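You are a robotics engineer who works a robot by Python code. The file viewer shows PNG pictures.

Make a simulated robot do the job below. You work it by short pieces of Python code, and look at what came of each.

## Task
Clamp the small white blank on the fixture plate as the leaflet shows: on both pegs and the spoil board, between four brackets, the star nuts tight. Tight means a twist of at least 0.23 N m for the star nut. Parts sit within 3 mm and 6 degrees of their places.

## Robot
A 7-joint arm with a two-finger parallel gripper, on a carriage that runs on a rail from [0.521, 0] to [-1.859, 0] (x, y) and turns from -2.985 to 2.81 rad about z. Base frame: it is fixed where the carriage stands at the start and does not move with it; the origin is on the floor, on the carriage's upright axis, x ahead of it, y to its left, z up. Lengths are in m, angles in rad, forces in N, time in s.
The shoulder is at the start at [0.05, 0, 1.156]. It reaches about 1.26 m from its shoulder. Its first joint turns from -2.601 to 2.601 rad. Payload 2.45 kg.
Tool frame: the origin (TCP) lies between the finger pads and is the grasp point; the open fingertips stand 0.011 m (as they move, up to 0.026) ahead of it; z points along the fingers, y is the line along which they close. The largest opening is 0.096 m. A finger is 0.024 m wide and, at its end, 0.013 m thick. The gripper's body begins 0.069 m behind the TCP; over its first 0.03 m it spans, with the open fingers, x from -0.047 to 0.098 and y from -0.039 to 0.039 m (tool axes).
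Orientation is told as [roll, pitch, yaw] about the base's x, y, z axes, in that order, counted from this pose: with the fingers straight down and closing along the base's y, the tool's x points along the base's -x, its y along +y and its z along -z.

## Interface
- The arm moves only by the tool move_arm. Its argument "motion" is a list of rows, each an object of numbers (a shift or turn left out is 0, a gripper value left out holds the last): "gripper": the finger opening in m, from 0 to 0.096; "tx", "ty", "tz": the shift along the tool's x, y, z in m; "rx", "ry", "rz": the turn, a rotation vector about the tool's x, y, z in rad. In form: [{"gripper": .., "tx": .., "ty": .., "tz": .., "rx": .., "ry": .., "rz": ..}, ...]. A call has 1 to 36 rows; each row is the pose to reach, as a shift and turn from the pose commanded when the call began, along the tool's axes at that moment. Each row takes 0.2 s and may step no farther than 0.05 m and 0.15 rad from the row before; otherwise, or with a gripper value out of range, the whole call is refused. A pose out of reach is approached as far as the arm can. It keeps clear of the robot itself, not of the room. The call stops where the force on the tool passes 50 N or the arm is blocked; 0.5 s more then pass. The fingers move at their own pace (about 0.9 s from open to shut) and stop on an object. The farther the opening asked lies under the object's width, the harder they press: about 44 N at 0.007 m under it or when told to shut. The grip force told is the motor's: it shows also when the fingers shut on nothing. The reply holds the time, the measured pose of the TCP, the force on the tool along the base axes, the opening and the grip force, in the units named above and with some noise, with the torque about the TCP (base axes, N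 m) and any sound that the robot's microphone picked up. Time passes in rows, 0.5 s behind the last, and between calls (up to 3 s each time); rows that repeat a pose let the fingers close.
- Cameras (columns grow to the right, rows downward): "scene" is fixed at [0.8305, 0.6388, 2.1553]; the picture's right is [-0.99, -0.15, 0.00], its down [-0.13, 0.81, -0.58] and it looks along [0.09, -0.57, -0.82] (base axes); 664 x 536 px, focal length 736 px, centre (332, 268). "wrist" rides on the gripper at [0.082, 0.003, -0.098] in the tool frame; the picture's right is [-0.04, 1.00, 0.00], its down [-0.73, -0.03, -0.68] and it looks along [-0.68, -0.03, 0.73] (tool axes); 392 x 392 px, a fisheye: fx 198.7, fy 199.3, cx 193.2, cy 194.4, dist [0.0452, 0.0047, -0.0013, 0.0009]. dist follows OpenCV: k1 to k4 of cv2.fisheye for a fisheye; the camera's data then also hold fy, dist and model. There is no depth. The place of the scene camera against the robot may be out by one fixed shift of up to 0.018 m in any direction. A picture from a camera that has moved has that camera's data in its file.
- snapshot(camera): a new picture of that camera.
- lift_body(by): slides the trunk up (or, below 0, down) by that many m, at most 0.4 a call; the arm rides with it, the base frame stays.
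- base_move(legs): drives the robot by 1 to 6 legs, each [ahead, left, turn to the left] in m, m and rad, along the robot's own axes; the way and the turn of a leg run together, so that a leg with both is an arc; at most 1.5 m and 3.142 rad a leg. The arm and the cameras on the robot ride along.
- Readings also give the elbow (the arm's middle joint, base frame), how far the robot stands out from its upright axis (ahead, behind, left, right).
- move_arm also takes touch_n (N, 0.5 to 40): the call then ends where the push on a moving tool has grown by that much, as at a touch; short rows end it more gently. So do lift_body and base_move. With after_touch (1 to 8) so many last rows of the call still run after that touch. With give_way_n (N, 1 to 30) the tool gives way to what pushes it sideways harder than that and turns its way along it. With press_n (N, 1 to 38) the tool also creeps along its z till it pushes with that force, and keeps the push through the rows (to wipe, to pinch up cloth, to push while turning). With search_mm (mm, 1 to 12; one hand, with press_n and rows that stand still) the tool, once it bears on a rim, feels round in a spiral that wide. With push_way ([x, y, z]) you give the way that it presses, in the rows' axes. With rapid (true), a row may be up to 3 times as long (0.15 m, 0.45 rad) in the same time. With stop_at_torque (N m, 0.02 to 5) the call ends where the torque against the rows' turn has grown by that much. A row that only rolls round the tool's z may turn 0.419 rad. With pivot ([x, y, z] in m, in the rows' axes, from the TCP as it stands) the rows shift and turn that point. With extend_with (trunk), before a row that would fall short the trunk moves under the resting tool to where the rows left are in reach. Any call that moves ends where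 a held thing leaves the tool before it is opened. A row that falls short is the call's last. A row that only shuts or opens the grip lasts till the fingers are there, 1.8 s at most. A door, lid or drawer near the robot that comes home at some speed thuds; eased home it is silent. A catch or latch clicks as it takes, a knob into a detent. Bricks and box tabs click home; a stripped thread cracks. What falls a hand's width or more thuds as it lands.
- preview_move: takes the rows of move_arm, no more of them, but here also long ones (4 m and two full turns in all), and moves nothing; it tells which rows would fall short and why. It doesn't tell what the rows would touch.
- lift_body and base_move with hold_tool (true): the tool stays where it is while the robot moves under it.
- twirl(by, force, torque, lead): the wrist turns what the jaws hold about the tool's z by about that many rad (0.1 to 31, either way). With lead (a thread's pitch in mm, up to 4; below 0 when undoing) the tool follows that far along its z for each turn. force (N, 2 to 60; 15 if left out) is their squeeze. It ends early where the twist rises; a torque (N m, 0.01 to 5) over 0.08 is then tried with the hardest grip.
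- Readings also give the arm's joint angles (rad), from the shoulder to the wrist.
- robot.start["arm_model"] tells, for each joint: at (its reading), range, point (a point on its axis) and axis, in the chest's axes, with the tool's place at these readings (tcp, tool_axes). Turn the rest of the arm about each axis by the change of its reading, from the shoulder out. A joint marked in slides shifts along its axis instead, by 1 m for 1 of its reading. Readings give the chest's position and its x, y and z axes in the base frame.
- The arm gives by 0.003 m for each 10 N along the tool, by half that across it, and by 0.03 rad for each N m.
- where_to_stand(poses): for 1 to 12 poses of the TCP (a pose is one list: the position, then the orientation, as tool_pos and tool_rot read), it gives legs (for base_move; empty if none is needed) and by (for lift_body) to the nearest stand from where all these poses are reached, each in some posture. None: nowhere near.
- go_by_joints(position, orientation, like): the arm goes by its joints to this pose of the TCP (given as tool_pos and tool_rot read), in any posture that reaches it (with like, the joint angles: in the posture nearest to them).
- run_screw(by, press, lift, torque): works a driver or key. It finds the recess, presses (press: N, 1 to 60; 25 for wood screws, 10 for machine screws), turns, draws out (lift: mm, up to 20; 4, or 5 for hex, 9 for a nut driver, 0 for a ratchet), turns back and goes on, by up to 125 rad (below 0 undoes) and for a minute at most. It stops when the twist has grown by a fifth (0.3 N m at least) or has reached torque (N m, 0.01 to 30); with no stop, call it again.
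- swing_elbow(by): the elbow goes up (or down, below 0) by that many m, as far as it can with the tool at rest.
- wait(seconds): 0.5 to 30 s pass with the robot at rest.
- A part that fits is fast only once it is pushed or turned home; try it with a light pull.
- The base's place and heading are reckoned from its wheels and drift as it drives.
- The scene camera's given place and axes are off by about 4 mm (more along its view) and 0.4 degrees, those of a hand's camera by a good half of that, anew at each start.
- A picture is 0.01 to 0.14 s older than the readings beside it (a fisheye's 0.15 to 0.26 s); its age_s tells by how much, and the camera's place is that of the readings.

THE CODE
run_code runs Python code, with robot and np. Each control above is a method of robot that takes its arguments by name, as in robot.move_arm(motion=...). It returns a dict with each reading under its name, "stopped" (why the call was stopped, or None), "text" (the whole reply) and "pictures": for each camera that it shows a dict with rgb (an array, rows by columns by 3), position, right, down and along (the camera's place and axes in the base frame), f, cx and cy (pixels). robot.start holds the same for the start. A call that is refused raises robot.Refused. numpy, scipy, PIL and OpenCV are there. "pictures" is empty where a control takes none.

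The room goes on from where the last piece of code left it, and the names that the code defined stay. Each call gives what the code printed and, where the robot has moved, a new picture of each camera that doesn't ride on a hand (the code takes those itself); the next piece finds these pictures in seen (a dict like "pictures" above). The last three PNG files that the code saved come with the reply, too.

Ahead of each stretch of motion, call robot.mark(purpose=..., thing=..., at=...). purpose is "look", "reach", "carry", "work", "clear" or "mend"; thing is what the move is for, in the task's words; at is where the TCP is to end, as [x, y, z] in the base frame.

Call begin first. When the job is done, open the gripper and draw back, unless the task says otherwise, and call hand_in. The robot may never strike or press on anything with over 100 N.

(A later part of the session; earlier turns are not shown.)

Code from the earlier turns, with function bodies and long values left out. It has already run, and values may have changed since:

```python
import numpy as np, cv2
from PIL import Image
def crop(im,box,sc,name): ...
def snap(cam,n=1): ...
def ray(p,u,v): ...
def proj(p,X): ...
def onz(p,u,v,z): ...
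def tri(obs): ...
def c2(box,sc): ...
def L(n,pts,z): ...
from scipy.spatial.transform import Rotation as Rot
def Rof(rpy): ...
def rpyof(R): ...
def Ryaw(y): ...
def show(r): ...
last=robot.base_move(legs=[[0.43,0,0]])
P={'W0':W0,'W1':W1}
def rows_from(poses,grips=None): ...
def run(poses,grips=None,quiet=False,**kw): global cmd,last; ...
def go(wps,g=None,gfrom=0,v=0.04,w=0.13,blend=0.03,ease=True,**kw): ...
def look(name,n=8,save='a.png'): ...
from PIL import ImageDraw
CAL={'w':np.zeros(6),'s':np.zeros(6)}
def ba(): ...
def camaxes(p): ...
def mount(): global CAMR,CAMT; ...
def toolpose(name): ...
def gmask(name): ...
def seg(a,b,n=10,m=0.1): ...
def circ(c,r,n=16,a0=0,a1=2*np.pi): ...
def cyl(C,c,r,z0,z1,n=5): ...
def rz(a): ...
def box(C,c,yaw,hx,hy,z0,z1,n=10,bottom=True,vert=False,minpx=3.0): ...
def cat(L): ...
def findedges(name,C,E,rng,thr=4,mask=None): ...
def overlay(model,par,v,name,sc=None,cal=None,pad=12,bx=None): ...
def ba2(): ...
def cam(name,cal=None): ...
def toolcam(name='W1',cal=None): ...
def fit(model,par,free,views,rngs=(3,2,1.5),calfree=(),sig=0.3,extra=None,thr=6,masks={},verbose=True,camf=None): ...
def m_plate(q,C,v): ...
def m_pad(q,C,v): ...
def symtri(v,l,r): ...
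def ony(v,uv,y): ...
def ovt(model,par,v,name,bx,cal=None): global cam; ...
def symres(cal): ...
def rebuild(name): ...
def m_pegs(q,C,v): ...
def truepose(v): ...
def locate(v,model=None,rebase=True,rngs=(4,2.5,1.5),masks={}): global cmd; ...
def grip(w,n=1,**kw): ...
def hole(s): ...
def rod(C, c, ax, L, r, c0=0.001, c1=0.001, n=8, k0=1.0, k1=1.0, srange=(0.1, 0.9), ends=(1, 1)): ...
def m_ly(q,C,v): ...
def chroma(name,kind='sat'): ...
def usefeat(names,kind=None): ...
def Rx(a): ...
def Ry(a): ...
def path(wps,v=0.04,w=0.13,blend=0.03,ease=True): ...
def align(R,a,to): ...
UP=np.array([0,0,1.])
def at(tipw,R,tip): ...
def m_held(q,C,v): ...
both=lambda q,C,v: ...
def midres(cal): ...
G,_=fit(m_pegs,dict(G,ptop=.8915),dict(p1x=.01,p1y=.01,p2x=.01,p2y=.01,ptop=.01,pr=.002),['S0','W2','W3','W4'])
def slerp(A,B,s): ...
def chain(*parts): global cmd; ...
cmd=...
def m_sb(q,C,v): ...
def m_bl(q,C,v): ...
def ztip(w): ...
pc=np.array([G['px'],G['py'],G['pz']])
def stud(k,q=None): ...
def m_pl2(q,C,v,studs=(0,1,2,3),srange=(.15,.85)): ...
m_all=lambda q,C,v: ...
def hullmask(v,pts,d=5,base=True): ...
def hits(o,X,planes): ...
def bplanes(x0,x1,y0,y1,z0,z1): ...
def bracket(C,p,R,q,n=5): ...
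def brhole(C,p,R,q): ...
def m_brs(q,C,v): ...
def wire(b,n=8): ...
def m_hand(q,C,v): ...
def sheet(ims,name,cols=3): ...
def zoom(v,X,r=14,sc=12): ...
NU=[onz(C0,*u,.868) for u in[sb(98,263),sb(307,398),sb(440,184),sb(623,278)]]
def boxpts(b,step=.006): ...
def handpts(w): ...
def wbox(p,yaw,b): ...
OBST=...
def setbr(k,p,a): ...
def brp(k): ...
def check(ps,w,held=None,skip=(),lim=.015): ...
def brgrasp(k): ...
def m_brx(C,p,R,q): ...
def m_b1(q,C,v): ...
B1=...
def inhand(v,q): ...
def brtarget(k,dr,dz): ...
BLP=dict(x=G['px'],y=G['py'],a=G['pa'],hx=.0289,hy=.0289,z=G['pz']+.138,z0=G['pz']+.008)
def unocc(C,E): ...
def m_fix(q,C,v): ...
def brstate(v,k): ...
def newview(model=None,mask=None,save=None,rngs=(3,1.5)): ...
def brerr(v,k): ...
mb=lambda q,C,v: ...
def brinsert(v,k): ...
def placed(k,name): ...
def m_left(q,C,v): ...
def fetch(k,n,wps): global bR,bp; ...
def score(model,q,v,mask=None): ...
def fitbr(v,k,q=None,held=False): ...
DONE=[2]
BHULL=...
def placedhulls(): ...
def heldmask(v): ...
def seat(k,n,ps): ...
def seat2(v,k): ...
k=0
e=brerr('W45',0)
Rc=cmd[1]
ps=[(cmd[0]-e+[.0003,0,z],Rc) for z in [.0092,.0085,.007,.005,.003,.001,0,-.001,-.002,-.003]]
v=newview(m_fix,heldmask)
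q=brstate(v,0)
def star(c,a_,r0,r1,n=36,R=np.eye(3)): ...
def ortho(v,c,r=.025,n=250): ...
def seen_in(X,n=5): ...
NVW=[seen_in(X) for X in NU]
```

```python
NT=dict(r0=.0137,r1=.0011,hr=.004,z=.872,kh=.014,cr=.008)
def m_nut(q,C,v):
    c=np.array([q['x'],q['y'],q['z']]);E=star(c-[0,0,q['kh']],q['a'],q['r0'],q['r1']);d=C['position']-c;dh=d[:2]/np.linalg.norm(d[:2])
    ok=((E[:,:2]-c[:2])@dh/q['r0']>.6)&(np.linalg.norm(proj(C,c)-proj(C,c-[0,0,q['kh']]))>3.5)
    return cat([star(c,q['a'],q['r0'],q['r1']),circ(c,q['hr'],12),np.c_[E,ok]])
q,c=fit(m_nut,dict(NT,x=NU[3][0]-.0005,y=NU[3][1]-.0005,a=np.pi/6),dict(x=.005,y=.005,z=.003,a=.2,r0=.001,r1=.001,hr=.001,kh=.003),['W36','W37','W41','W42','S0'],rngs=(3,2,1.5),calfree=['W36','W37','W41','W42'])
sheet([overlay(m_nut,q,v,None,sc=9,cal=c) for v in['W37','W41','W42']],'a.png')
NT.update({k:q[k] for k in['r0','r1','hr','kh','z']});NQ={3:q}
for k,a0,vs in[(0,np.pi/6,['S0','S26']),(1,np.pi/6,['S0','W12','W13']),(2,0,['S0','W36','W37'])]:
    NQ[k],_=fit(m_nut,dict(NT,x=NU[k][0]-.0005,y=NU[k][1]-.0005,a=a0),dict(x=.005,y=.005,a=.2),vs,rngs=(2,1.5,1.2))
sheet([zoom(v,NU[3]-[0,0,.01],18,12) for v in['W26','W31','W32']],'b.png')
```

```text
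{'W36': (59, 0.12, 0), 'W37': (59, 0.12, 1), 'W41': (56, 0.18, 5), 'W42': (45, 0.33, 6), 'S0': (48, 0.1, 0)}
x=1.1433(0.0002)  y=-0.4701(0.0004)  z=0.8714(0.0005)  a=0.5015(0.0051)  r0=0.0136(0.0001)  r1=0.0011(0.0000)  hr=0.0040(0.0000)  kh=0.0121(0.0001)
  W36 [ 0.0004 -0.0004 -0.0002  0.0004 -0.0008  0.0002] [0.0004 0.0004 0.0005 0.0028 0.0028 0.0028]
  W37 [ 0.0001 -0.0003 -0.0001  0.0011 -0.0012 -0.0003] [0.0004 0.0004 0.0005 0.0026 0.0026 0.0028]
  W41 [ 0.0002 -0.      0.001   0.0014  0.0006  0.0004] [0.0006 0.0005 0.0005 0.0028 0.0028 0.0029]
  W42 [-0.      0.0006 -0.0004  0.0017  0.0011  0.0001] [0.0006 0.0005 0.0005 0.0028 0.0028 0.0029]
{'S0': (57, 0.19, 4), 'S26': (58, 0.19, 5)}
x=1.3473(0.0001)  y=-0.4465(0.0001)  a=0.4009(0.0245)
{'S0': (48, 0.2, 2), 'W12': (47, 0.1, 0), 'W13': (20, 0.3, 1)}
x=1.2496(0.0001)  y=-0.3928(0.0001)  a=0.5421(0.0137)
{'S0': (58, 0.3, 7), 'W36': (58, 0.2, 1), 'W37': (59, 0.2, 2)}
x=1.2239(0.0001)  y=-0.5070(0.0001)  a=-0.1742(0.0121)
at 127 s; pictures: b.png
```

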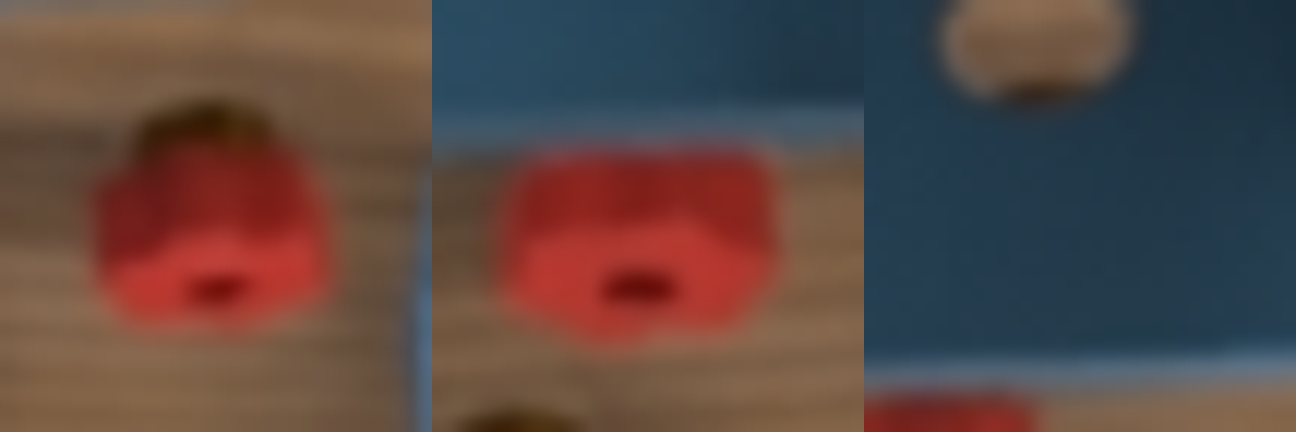

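```python
GD=.0095
def nutgrasp(q,yaw):
    y=q['a']+np.round((yaw-q['a'])/(np.pi/3))*np.pi/3;return np.array([q['x'],q['y'],q['z']-GD+ztip(.026)]),Ryaw(y)
def fitnut(v,q,zs=.0012):
    best=[]
    for dx in(-.0015,0,.0015):
        for dy in(-.0015,0,.0015):
            q1,_=fit(m_nut,dict(q,x=q['x']+dx,y=q['y']+dy),dict(x=.005,y=.005,z=zs,a=.2),[v],rngs=(2.5,1.5,1.2),verbose=False);best.append((score(m_nut,q1,v),q1))
    s_,q=max(best,key=lambda b:b[0]);print(v,'nut score',round(s_),{k:round(float(q[k]),4) for k in'xyza'});q['score']=s_;return q
for k in range(4): OBST[f'nut{k}']=wbox([NQ[k]['x'],NQ[k]['y'],NT['z']],0,(-.015,.015,-.015,.015,-.022,0))
cmd[0]=cmd[0]-[0,0,.002]
pg,Rg=nutgrasp(NQ[1],-1.5)
ps=path([(cmd[0]+[.025,0,.065],cmd[1]),(np.array([1.215,-.28,.975]),slerp(cmd[1],Rg,.5)),(pg+[0,0,.06],Rg),(pg+[0,0,.022],Rg)],blend=.022,w=.145)
if check(ps,.066,lim=.02)>.004:
    robot.mark(purpose='clear',thing='fourth bracket',at=(cmd[0]+[.025,0,.065]).tolist())
    grip(.066,quiet=True)
    robot.mark(purpose='reach',thing='first star nut',at=pg.tolist())
    run(ps,[None]*6+[.042]*(len(ps)-6))
    v=newview(save='a.png');q=fitnut(v,NQ[1]);overlay(m_nut,q,v,'b.png');P['S'+v[1:]]=snap('scene',8);print(v)
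```

```text
17 rows; near: [(('finger-', 'brDw'), 0.0076, 0), (('finger-', 'brDg1'), 0.0076, 0), (('finger-', 'brDf'), 0.0077, 0), (('finger+', 'brDf'), 0.0083, 0), (('finger+', 'brDg-1'), 0.0083, 0), (('finger+', 'brDw'), 0.0084, 0), (('finger+', 'blank'), 0.0089, 0), (('finger-', 'blank'), 0.009, 0), (('finger+', 'plate'), 0.0108, 0), (('finger-', 'plate'), 0.0109, 0), (('block', 'blank'), 0.0113, 0), (('finger-', 'brBw'), 0.0134, 0), (('finger-', 'brBg-1'), 0.0134, 0), (('finger+', 'brCw'), 0.0135, 0), (('finger+', 'brCg1'), 0.0135, 0), (('knuckle+', 'brDw'), 0.0145, 0), (('knuckle-', 'brDw'), 0.0145, 0), (('finger+', 'brCf'), 0.0151, 0), (('finger-', 'brBf'), 0.0152, 0), (('finger+', 'nut1'), 0.0178, 16), (('finger-', 'nut1'), 0.0178, 16), (('knuckle+', 'blank'), 0.019, 0), (('knuckle-', 'blank'), 0.019, 0)]
{'clock': 131.9, 'tool_pos': [1.25, -0.3931, 0.9095], 'tool_rot': [0.007, 0.0, -1.552], 'contact_force': [-0.1, -0.2, -0.7], 'moment': [-0.03, -0.01, 0.0], 'width': 0.0418, 'gripper_force': 0.1, 'stopped': None}
{"joints allow a turn about the tool's z of": [1.92, -4.014]}
W47 nut score 42 {'x': 1.2509, 'y': -0.393, 'z': 0.87, 'a': 0.5175}
b.png [164, 117, 222, 179] 10
W47
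at 132 s; pictures: scene, a.png, b.png
```

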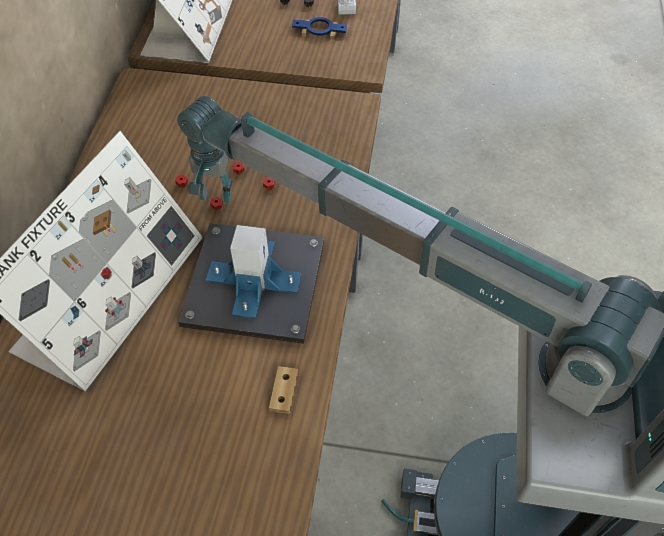

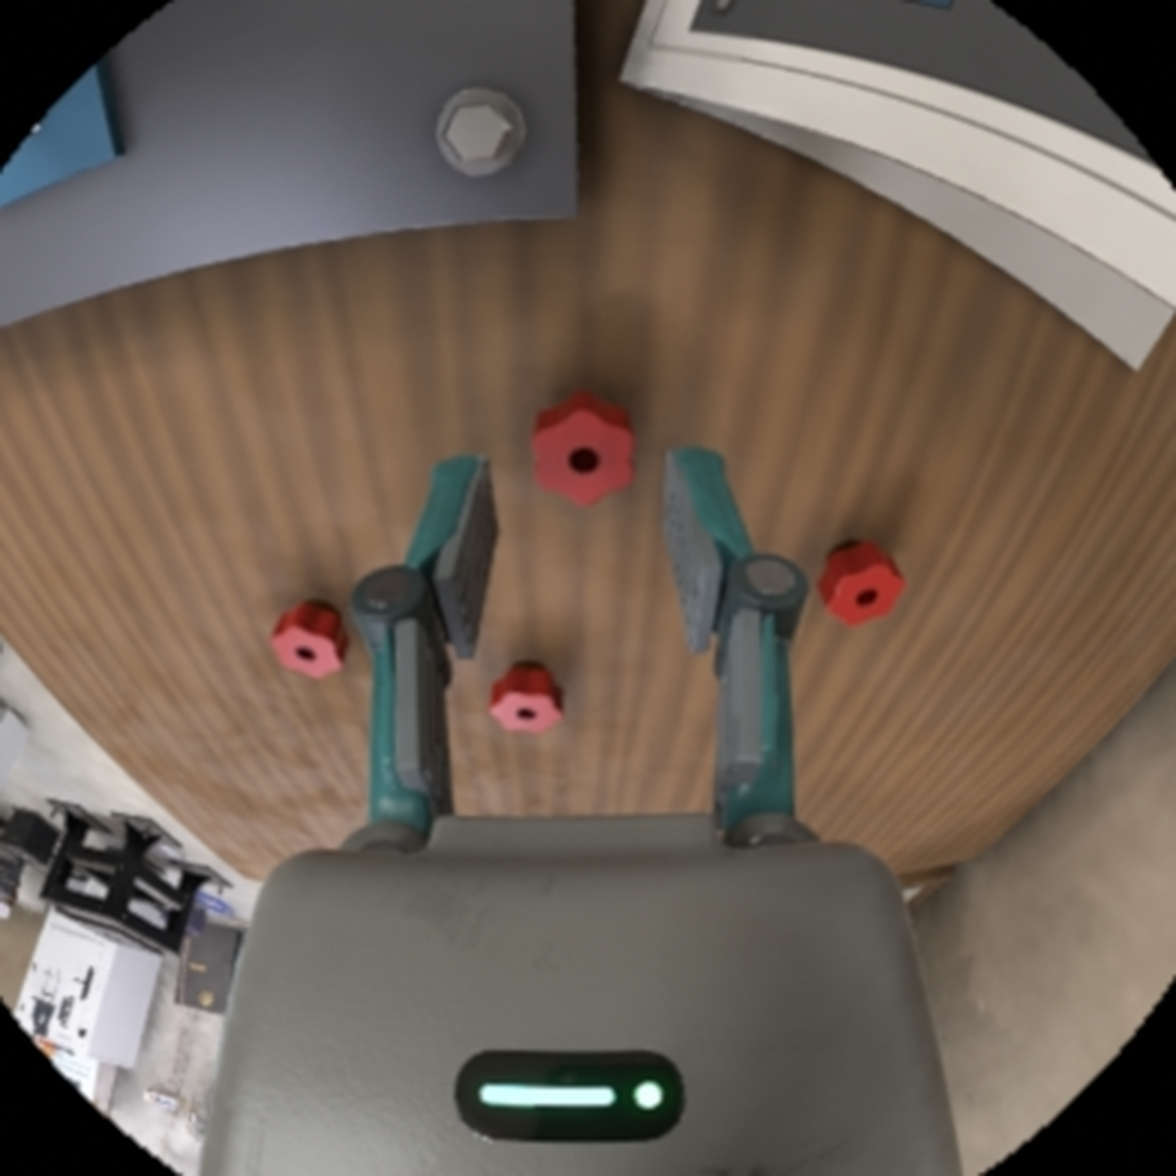

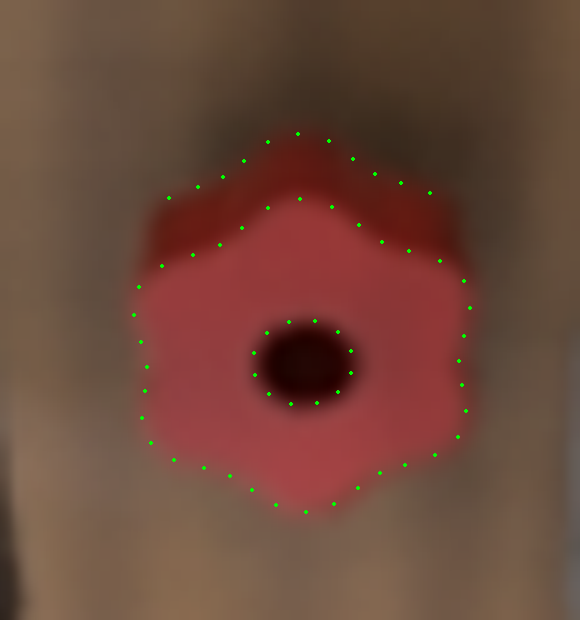

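```python
NLEFT=[0,1,2,3]
def m_nuts(q,C,v): return cat([m_nut(NQ[k],C,v) for k in NLEFT]+[m_fix(G,C,v)])
fixmask=lambda v:hullmask(v,placedhulls())
locate('W47',m_nuts,masks={'W47':fixmask('W47')})
for k in NLEFT: NQ[k],_=fit(m_nut,NQ[k],dict(x=.003,y=.003,a=.2),['W47'],rngs=(2,1.2))
cmd[1]=slerp(cmd[1],truepose('W47')[1],.5)
def nutin(v,q):
    t,R=truepose(v);return R.T@(np.array([q['x'],q['y'],q['z']])-t),(q['a']-rpyof(R)[2]+np.pi/6)%(np.pi/3)-np.pi/6
def takenut(k):
    global nt
    pg,Rg=nutgrasp(NQ[k],rpyof(cmd[1])[2])
    go([(pg,Rg)],v=.014,g=.036,quiet=True)
    v=newview(m_nuts,fixmask);q=fitnut(v,NQ[k],.0003);o,da=nutin(v,q);print('before grip',o,da)
    d=cmd[1]@[o[0],o[1],0]*.7
    if np.linalg.norm(d)>.0004: run([(cmd[0]+d,cmd[1])]*2,[None,.021])
    else: grip(.021)
    NLEFT.remove(k);del OBST[f'nut{k}']
    v=newview(m_nuts,fixmask);q=fitnut(v,q,.0003);nt,da=nutin(v,q);print('in hand',nt,da,rpyof(truepose(v)[1]));overlay(m_nut,q,v,'c.png')
takenut(1)
```

```text
{'W47': (205, 0.2, 16)}

  W47 [-0.0013  0.      0.0012  0.0028 -0.0006  0.0002] [0.0001 0.0001 0.0001 0.0013 0.0007 0.0006]
W47 hand at [ 1.2485 -0.393   0.9105] [ 0.0063  0.0026 -1.5519] minus cmd [-0.0011 -0.0002  0.0011]
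{'W47': (47, 0.13, 1)}
x=1.3471(0.0001)  y=-0.4468(0.0001)  a=0.4396(0.0183)
{'W47': (59, 0.19, 1)}
x=1.2497(0.0001)  y=-0.3927(0.0001)  a=0.5195(0.0106)
{'W47': (47, 0.2, 1)}
x=1.2242(0.0001)  y=-0.5072(0.0001)  a=-0.2268(0.0229)
{'W47': (36, 0.2, 3)}
x=1.1432(0.0001)  y=-0.4701(0.0001)  a=0.4910(0.0255)
W48 corr [-0.0008  0.0008  0.001   0.0016 -0.0015  0.0042] hand [ 1.2505 -0.3923  0.888 ] minus cmd [0.0009 0.0004 0.0005]
W48 nut score 34 {'x': 1.2497, 'y': -0.393, 'z': 0.871, 'a': 0.5189}
before grip [-0.0007 -0.0008  0.0169] -0.005545328330406218
{'clock': 134.2, 'tool_pos': [1.2505, -0.3931, 0.8867], 'tool_rot': [0.0, -0.002, -1.575], 'contact_force': [0.9, -0.2, -0.2], 'moment': [-0.03, 0.03, 0.0], 'width': 0.0296, 'gripper_force': 43.2, 'stopped': None}
{"joints allow a turn about the tool's z of": [1.92, -4.014]}
W49 corr [-0.0011  0.0002 -0.0001 -0.0005  0.0001 -0.0026] hand [ 1.2496 -0.3928  0.8866] minus cmd [-0.0004 -0.     -0.0014]
W49 nut score 29 {'x': 1.2494, 'y': -0.3931, 'z': 0.871, 'a': 0.5278}
in hand [-0.0002 -0.0002  0.0156] 0.00903198203438993 [-0.0016 -0.0019 -1.5757]
c.png [161, 132, 223, 198] 10
at 134 s; pictures: scene, c.png
```

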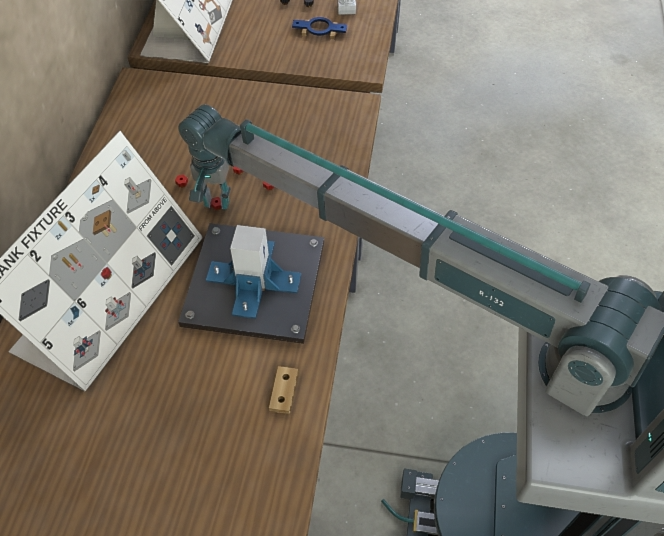

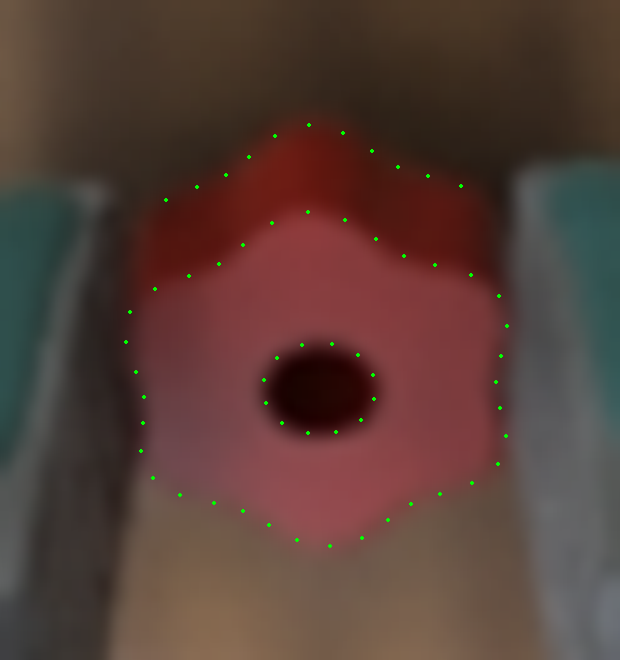

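```python
NH=.021
NPTS=boxpts((-.013,.013,-.013,.013,0,NH))
def nutmask(v):
    t,R=truepose(v);return hullmask(v,placedhulls()+[t+(nt+boxpts((-.015,.015,-.015,.015,0,.012),.03))@R.T]+[stud(k)+boxpts((-.015,.015,-.015,.015,0,.026),.03) for k in NDONE])
NDONE=[]
def nuterr(v,k):
    t,R=truepose(v);return t+R@(nt+[0,0,NH])-stud(k)
def studz(k,zb): return stud(k)+[0,0,zb+NH+nt[2]]
k=0;Rn=Ryaw(np.radians(-50))
ps=path([(cmd[0]+[0,0,.075],cmd[1]),(studz(k,.055)+[.012,0,0],Rn),(studz(k,.030),Rn)],blend=.02,v=.035)
if check(ps,.03,nt+NPTS,lim=.02)>.003:
    robot.mark(purpose='carry',thing='first star nut',at=studz(k,.022).tolist())
    run(ps,[.0242]*len(ps))
    v=newview(m_fix,nutmask);print(nuterr(v,k),rpyof(truepose(v)[1]));overlay(m_fix,G,v,'a.png',3,bx=[0,0,392,392]);P['S'+v[1:]]=snap('scene',8)
```

```text
12 rows; near: [(('body', 'blank'), 0.0046, 11), (('held', 'table'), 0.0048, 0), (('held', 'stud0'), 0.006, 11), (('knuckle-', 'blank'), 0.0119, 11), (('finger-', 'brDg-1'), 0.0128, 11), (('cam', 'blank'), 0.0153, 11), (('finger+', 'table'), 0.016, 0), (('finger-', 'table'), 0.016, 0), (('finger-', 'brDw'), 0.0161, 11), (('finger+', 'stud0'), 0.0172, 11), (('finger-', 'stud0'), 0.0172, 11), (('held', 'brDg-1'), 0.0188, 11), (('held', 'brDg1'), 0.0194, 11)]
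{'clock': 136.9, 'tool_pos': [1.2013, -0.1999, 0.9352], 'tool_rot': [0.0, 0.004, -0.867], 'contact_force': [0.3, 0.2, -0.3], 'moment': [0.01, -0.02, -0.01], 'width': 0.0296, 'gripper_force': 27.5, 'stopped': None}
{"joints allow a turn about the tool's z of": [2.269, -3.491]}
W50 corr [ 0.0012 -0.0004 -0.0001  0.0036 -0.0074  0.0025] hand [ 1.2029 -0.2003  0.9352] minus cmd [ 0.0022 -0.0003 -0.0009]
[ 0.0023 -0.0004  0.0291] [ 0.0062  0.0018 -0.865 ]
a.png [0, 0, 392, 392] 3
at 137 s; pictures: scene, a.png
```

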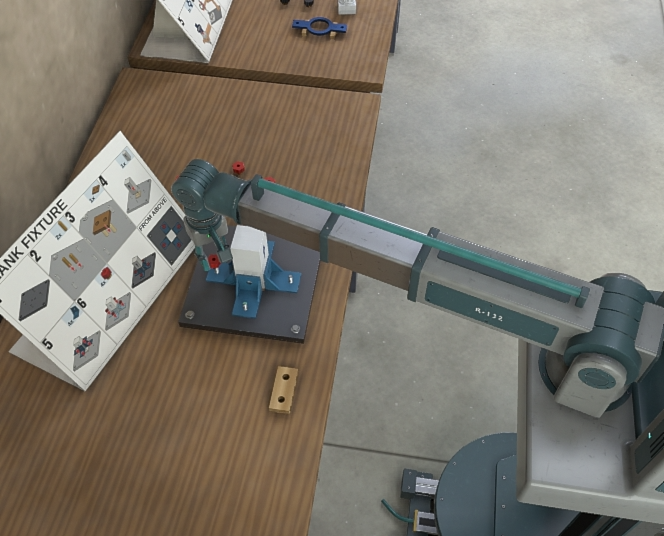

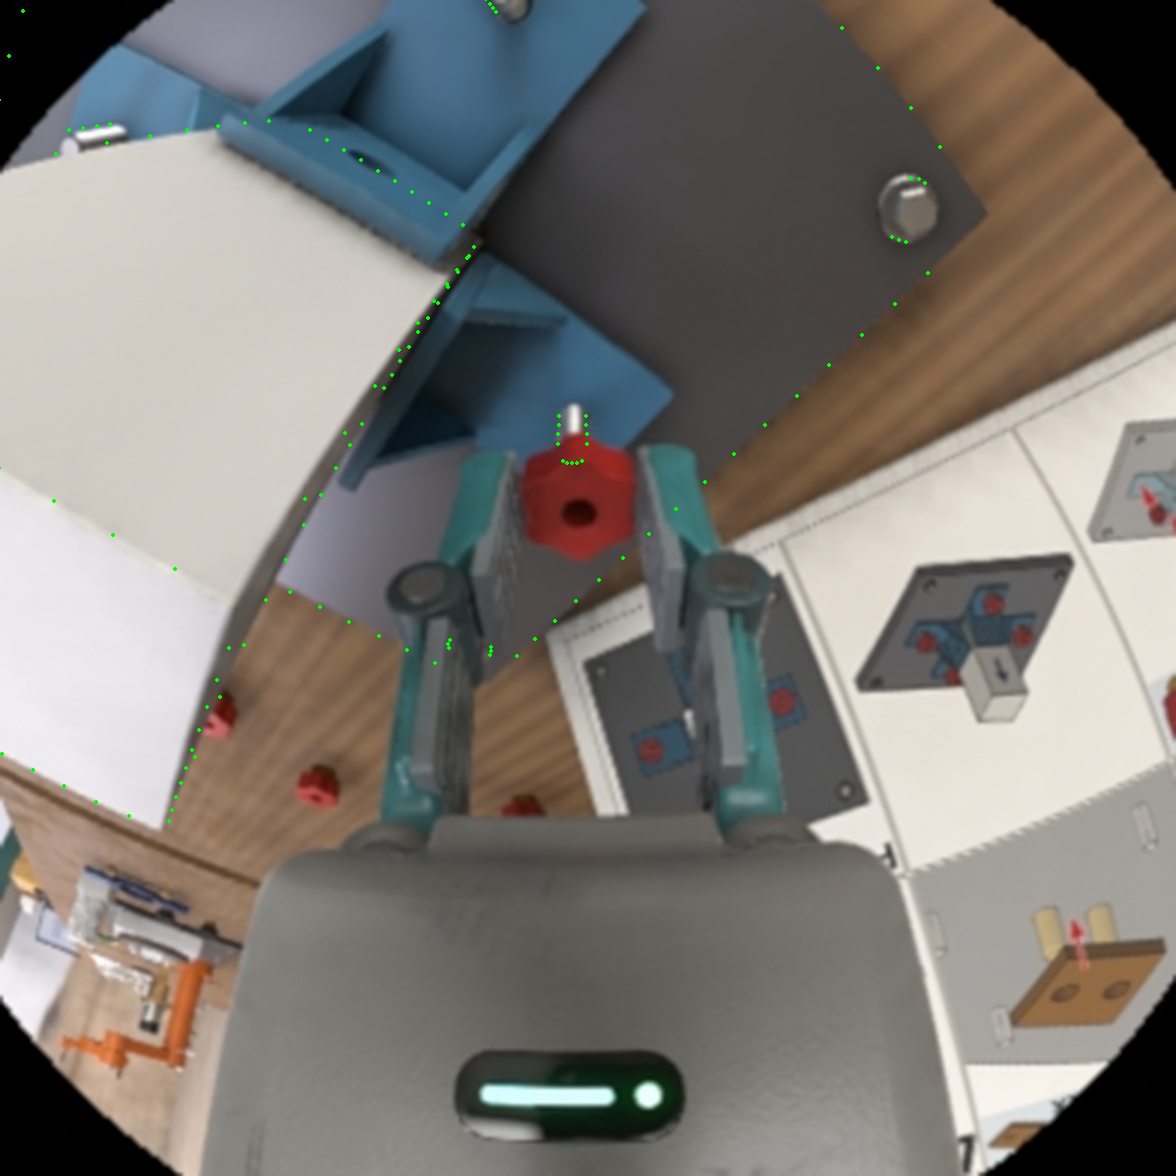

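```python
def m_j(q,C,v): return cat([unocc(C,m_pl2(G,C,v)),m_bl(q,C,v)])
mk=nutmask('W50')
CAL['W50']=np.zeros(6)
q,c=fit(lambda q,C,v:unocc(C,m_pl2(G,C,v)),G,{},['W50'],calfree=['W50'],masks={'W50':mk})
q,c=fit(m_j,BLP,dict(x=.001,y=.001,a=.01,z=.0003),['W50'],calfree=['W50'],masks={'W50':mk})
BLP=q;CAL.update(c);print(nuterr('W50',0),rpyof(truepose('W50')[1]),BLP['x']-pc[0],BLP['y']-pc[1])
def m_sv(k): return lambda q,C,v:cat([rod(C,stud(k)+[0,0,.0122],UP,.0245,.004,.001,.001,6),circ(stud(k)+[0,0,.004],.004,16)])
overlay(m_sv(0),G,'W50','a.png',bx=[165,115,220,190],sc=12)
t,R=truepose('W50');c_=t+R@nt;q=dict(NT,x=c_[0],y=c_[1],z=c_[2],a=rpyof(R)[2]+.009)
overlay(lambda q,C,v:cat([m_nut(q,C,v),m_sv(0)(q,C,v)]),q,'S50','b.png',sc=20);
fitnut('W50',q,.0003);print(c_)
```

```text
{'W50': (21, 0.27, 3)}

  W50 [ 0.0013 -0.0003  0.0007 -0.0011 -0.0009 -0.001 ] [0.0004 0.0004 0.0003 0.0025 0.0028 0.0019]
{'W50': (39, 0.19, 6)}
x=1.1215(0.0004)  y=-0.1992(0.0007)  a=-0.0247(0.0027)  z=1.0079(0.0003)
  W50 [ 0.0015 -0.0005 -0.0001  0.0023 -0.0044  0.0012] [0.0003 0.0003 0.0003 0.0019 0.0019 0.0016]
[ 0.0025 -0.0005  0.0291] [ 0.0031  0.0028 -0.8663] 0.0007339830417805171 0.0007835693446735792
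a.png [165, 115, 220, 190] 12
b.png [193, 241, 231, 286] 20
W50 nut score 29 {'x': 1.2033, 'y': -0.2005, 'z': 0.9197, 'a': -0.8684}
[ 1.2032 -0.2006  0.9196]
at 137 s; pictures: a.png, b.png
```

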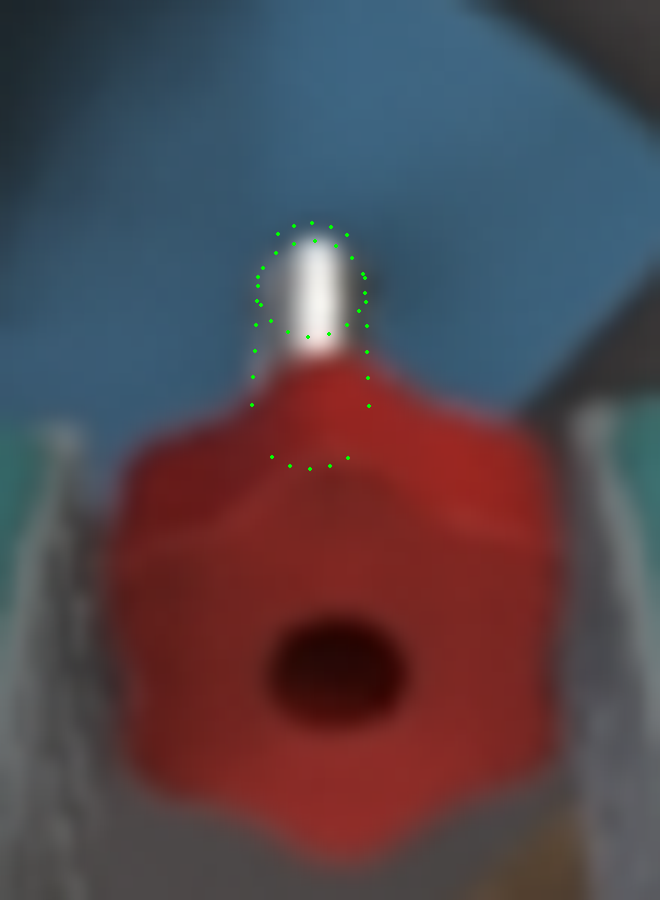

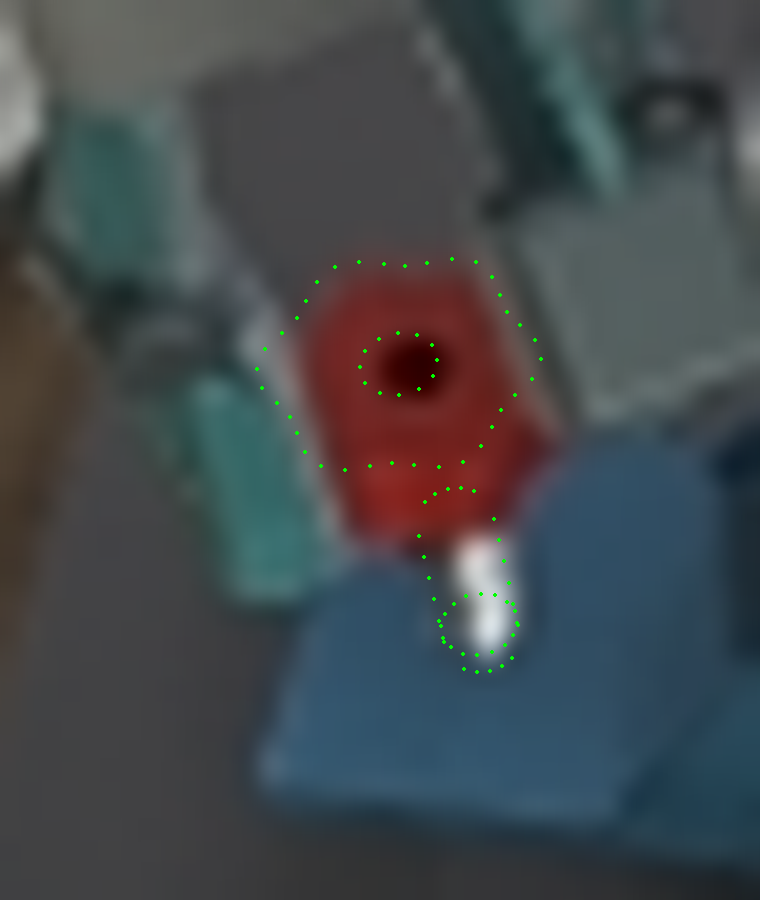

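```python
FB={}
for k,(dx,dy,da) in {2:(.0004,-.0004,.002),1:(.0003,-.0001,.003),3:(.0003,.0004,-.003),0:(.0003,-.0002,.002)}.items():
    FB.update({f'x{k}':dx,f'y{k}':dy,f'a{k}':da})
def m_feet(q,C,v):
    out=[]
    for k in range(4):
        R=rz(G['pa']+k*np.pi/2+q[f'a{k}']);p=stud(k)+[q[f'x{k}'],q[f'y{k}'],0]-R@[B1['hx'],0,0]
        E=bracket(C,p,R,B1,6);E[E[:,2]>G['pz']+.005,6]=0
        E[np.linalg.norm(E[:,:2]-pc[:2],axis=1)<.055,6]=0
        out.append(E)
    return unocc(C,cat(out))
def wallmask(v,held=True):
    pts=[stud(k)+(np.array(BHULL[1])*[1,.85,1]-[.05,0,0])@rz(k*np.pi/2).T for k in range(4)]+[stud(k)+boxpts((-.013,.013,-.013,.013,.01,.026),.03) for k in NDONE]
    if held and v[0]=='W':
        t,R=truepose(v);pts.append(t+(nt+boxpts((-.015,.015,-.015,.015,0,.012),.03))@R.T)
    return hullmask(v,pts,3)
FB,_=fit(m_feet,FB,{k:(.0004 if k[0]!='a' else .01) for k in FB},['S47'],masks={'S47':wallmask('S47')},rngs=(1.5,1.2))
def m_site(q,C,v): return cat([unocc(C,m_pl2(G,C,v,srange=(.3,.85))),m_feet(FB,C,v)])
_,c=fit(m_site,G,{},['W50'],calfree=['W50'],masks={'W50':wallmask('W50')});CAL.update(c);print(nuterr('W50',0),rpyof(truepose('W50')[1]))
overlay(m_site,G,'W50','a.png',bx=[90,0,340,230],sc=4);overlay(m_site,G,'S47','b.png',sc=6);
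_=fit(lambda q,C,v:unocc(C,m_pl2(q,C,v,studs=())),G,dict(px=.003,py=.003),['S47'],rngs=(1.5,1.2))
```

```text
{'S47': (55, 0.21, 5)}
x2=0.0007(0.0002)  y2=-0.0006(0.0003)  a2=-0.0005(0.0087)  x1=0.0003(0.0002)  y1=-0.0010(0.0003)  a1=0.0058(0.0089)  x3=0.0004(0.0003)  y3=0.0002(0.0003)  a3=-0.0007(0.0095)  x0=0.0004(0.0002)  y0=-0.0007(0.0003)  a0=0.0013(0.0086)
{'W50': (38, 0.27, 2)}

  W50 [ 0.0018 -0.0002  0.0003 -0.001   0.0007  0.0008] [0.0002 0.0002 0.0002 0.0017 0.0025 0.0012]
[ 0.0026 -0.0003  0.0295] [-0.003   0.0035 -0.8667]
a.png [90, 0, 340, 230] 4
b.png [168, 212, 329, 353] 6
{'S47': (83, 0.19, 1)}
px=1.1207(0.0001)  py=-0.2000(0.0001)
at 137 s; pictures: a.png, b.png
```

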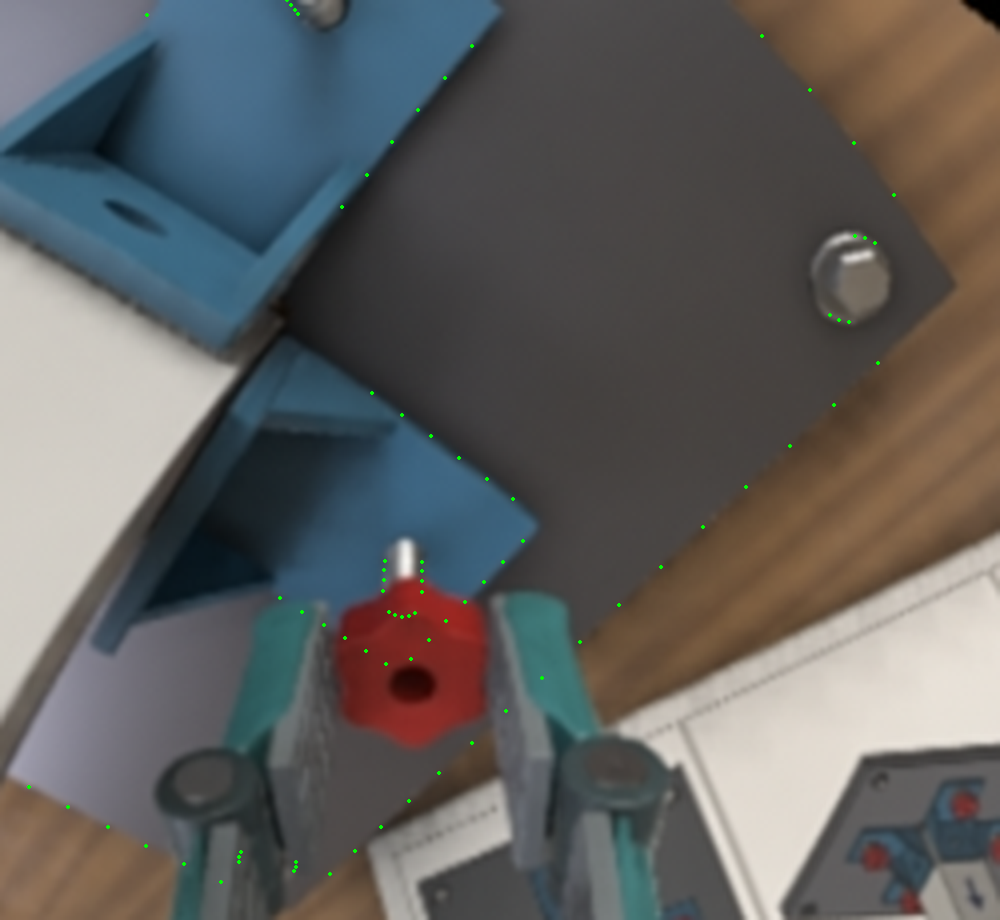

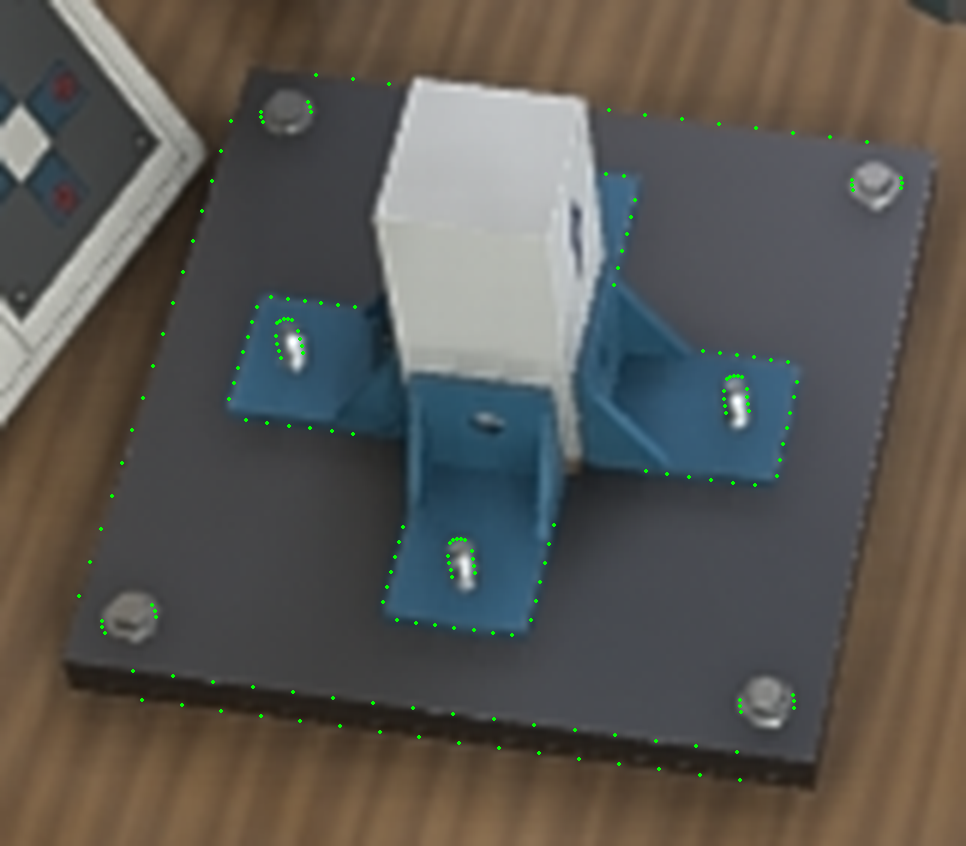

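```python
k=0;Rc=cmd[1];cmd[0]=studz(k,.0293)+[.0007,-.0002,0]
ps=[(studz(k,z),Rc) for z in [.027,.0255,.024,.0225,.021,.019,.017,.015,.013,.011,.009]]
run(ps,touch_n=4);cmd[1]=Rc;print(last['text'])
v=newview(m_site,wallmask);print(nuterr(v,k),rpyof(truepose(v)[1]));P['S'+v[1:]]=snap('scene',8)
def nutq(v):
    t,R=truepose(v);c_=t+R@nt;return dict(NT,x=c_[0],y=c_[1],z=c_[2],a=rpyof(R)[2]+.009)
q=nutq(v);ms=lambda q,C,v:cat([m_nut(q,C,v),m_sv(k)(q,C,v)])
sheet([overlay(ms,q,v,None,bx=[165,125,220,200],sc=10),overlay(ms,q,'S'+v[1:],None,sc=14)],'a.png')
```

```text
{'clock': 139.3, 'tool_pos': [1.2, -0.1999, 0.9173], 'tool_rot': [-0.003, 0.0, -0.868], 'contact_force': [0.4, -0.3, 1.3], 'moment': [0.05, -0.03, 0.02], 'width': 0.0296, 'gripper_force': 27.5, 'stopped': None}
{"joints allow a turn about the tool's z of": [2.269, -3.491]}
clock: 139.3
tool_pos: [1.2, -0.1999, 0.9173]
tool_rot: [-0.003, 0.0, -0.868]
contact_force: [0.4, -0.3, 1.3]
moment: [0.05, -0.03, 0.02]
width: 0.0296
gripper_force: 27.5
joint angles: [0.265, 1.541, 0.145, 0.143, -0.003, -1.541, 0.602]
elbow: [1.103, -0.1746, 1.1347]
joints allow a turn about the tool's z of: [2.269, -3.491]
trunk travel left (down, up): [-0.661, 0.049]
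robot x, y, heading: [0.4286, -0.0032, -0.001]
stands out: [0.817, 2.5, 0.295, 0.243]
chest position: [0.4296, 0.0, 1.1562]
chest axes: [[1.0, -0.0031, 0.0001], [0.0031, 1.0, -0.0001], [-0.0001, 0.0001, 1.0]]
W51 corr [ 0.0009 -0.0003 -0.0001 -0.0021  0.0024  0.0012] hand [ 1.2011 -0.1999  0.917 ] minus cmd [0.0004 0.0001 0.0019]
[ 0.0002 -0.0004  0.0109] [-0.0074 -0.0014 -0.8674]
at 139 s; pictures: scene, a.png
```

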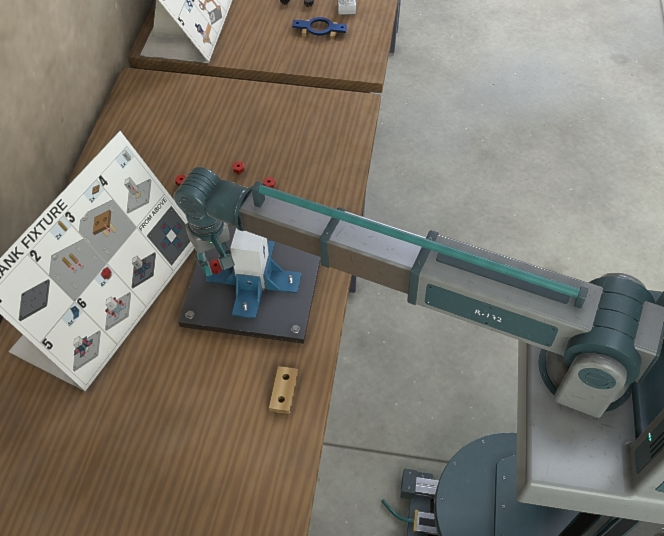

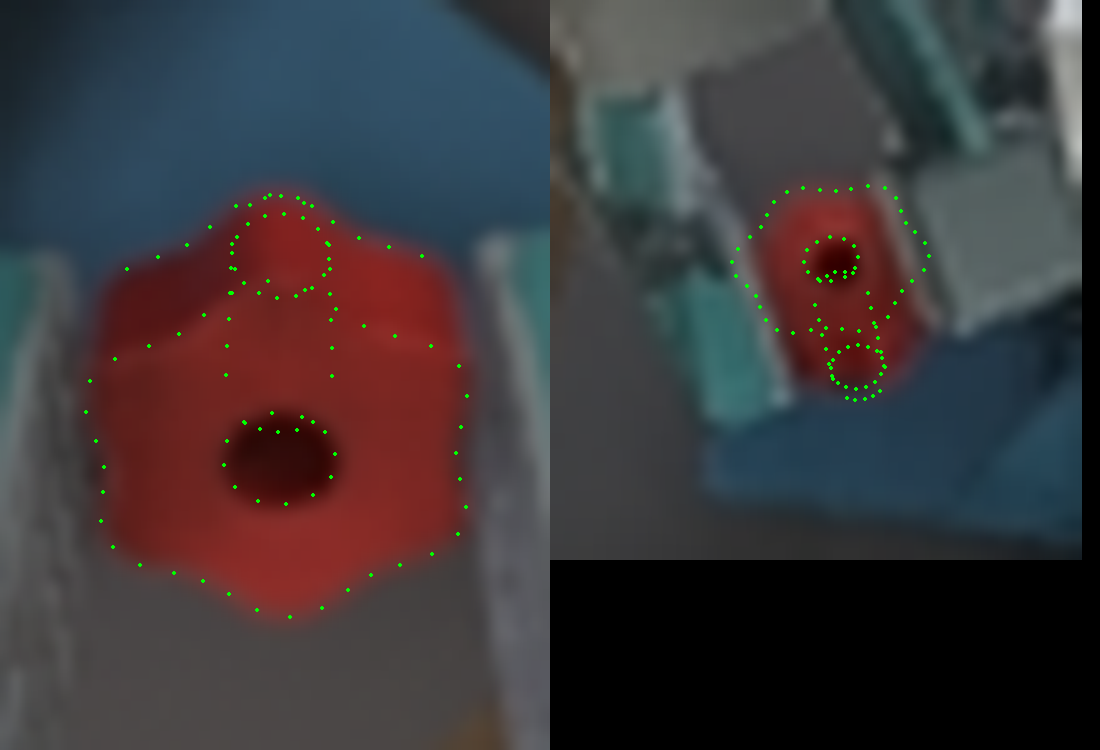

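```python
cmd[0][2]-=.0015
ps=[(cmd[0]-[0,0,z],Rc) for z in [.001,.002,.003,.004,.005,.006,.007]]
run(ps,touch_n=4);cmd[1]=Rc
v=newview(m_site,wallmask);print(nuterr(v,k),rpyof(truepose(v)[1]));q=nutq(v);fitnut(v,q,.001);print(q)
```

```text
{'clock': 140.4, 'tool_pos': [1.2, -0.1999, 0.9173], 'tool_rot': [-0.003, 0.0, -0.868], 'contact_force': [-0.1, -0.1, 0.5], 'moment': [0.03, 0.01, 0.02], 'width': 0.0296, 'gripper_force': 26.9, 'stopped': "stopped in row 3: the force on the tool changed by as much as was asked; the commanded pose now lies on the row's line, as far along as the tool got"}
{"joints allow a turn about the tool's z of": [2.269, -3.491], 'stopped in row 3': "the force on the tool changed by as much as was asked; the commanded pose now lies on the row's line, as far along as the tool got"}
W52 corr [ 0.0008 -0.0001 -0.0017 -0.0008  0.0023  0.0005] hand [ 1.201  -0.1997  0.9154] minus cmd [ 0.001   0.0002 -0.0019]
[ 0.0001 -0.0001  0.0093] [-0.0066 -0.0006 -0.8682]
W52 nut score 30 {'x': 1.2007, 'y': -0.1995, 'z': 0.9005, 'a': -0.863}
{'r0': np.float64(0.013631062203942064), 'r1': np.float64(0.0010708085922249125), 'hr': np.float64(0.004002387740985755), 'z': np.float64(0.8998352784003816), 'kh': np.float64(0.012086030539734886), 'cr': 0.008, 'x': np.float64(1.2009629749107105), 'y': np.float64(-0.20004159918071424), 'a': np.float64(-0.8592048721024009)}
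at 140 s; pictures: scene
```

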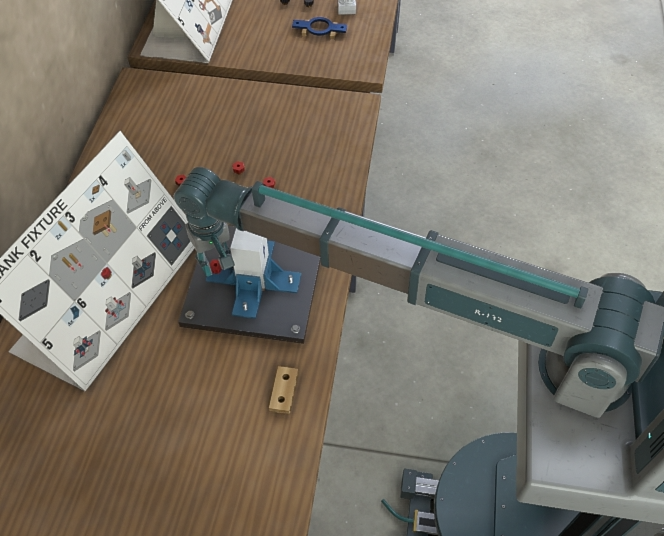

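```python
robot.mark(purpose='work',thing='first star nut',at=studz(k,.007).tolist())
def turnrows(R,ang,n,p=None): return [(cmd[0] if p is None else p,R@rz(ang*(i+1)/n)) for i in range(n)]
def brief(): print(last['clock'],last['tool_pos'],last['tool_rot'],last['contact_force'],last['moment'],last['width'],last['gripper_force'],last['stopped'] or '',{k:v for k,v in last.items() if k not in robot.start and 'joints' not in k and 'stopped' not in k})
ST=np.radians(92);WO=.037;WC=.0253
p=cmd[0]-[0,0,.0012]
run([(p,Rc)]+turnrows(Rc,ST,6,p),quiet=True,stop_at_torque=.15);brief()
def nutlook(k,sv=None):
    keep=cmd[0].copy();v=newview(m_site,wallmask);t,R=truepose(v)
    best=[]
    for a_ in(0,np.pi/9,2*np.pi/9):
        for z in(.895,.898,.901):
            q1,_=fit(m_nut,dict(NT,x=stud(k)[0],y=stud(k)[1],z=z,a=a_),dict(x=.0002,y=.0002,z=.005,a=.5),[v],rngs=(3,1.5,1.2),verbose=False);best.append((score(m_nut,q1,v),q1))
    s_,q=max(best,key=lambda b:b[0]);print('  nut top',round(q['z'],4),'lobe',round(np.degrees(q['a'])%60,1),'score',round(s_),'hand-stud',(t+R@[0,0,.02]-stud(k))[:2],'grip depth',round(q['z']-t[2]+.0254,4))
    if sv: overlay(m_nut,q,v,sv,bx=[130,90,260,230],sc=6)
    return v,q
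v,q=nutlook(0,'a.png')
def strokes(n,R0_,wc=WC,**kw):
    ps=[];gs=[];R1=R0_@rz(ST)
    for i in range(n):
        Rs_=cmd[1] if i==0 else R1;an=Rot.from_matrix(Rs_.T@R0_).as_rotvec()[2];nb=max(1,int(np.ceil(abs(an)/.41)))
        ps+=[(cmd[0],Rs_)]+turnrows(Rs_,an,nb)+[(cmd[0],R0_)]+turnrows(R0_,ST,4);gs+=[WO]*(1+nb)+[wc]*5
    run(ps,gs,quiet=True,**kw);brief()
if not last['stopped']:
    strokes(1,Rc);v,q=nutlook(0,'b.png');P['S'+v[1:]]=snap('scene',4);crop(P['S'+v[1:]]['rgb'],[130,140,290,310],5,'c.png')
```

```text
142.4 [1.2003, -0.2, 0.917] [-0.003, -0.006, -2.476] [-0.1, 0.2, 2.2] [0.0, 0.04, 0.06] 0.0296 27.4  {}
W53 corr [ 0.0007  0.0004 -0.0018 -0.0006  0.0021  0.0127] hand [ 1.2013 -0.1999  0.9154] minus cmd [ 0.0003 -0.0002  0.0012]
  nut top 0.9 lobe 39.5 score 34 hand-stud [0.0003 0.0001] grip depth 0.0101
a.png [130, 90, 260, 230] 6
146.2 [1.2, -0.1995, 0.915] [-0.002, -0.001, -2.472] [0.4, 0.2, -1.0] [-0.02, -0.02, 0.01] 0.0296 20.6  {}
W54 corr [ 0.0019 -0.0012  0.0001  0.0043  0.0016  0.0176] hand [ 1.2023 -0.201   0.9149] minus cmd [ 0.001  -0.0011 -0.0004]
  nut top 0.8998 lobe 6.4 score 31 hand-stud [ 0.0014 -0.0008] grip depth 0.0102
b.png [130, 90, 260, 230] 6
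at 146 s; pictures: scene, a.png, b.png, c.png
```

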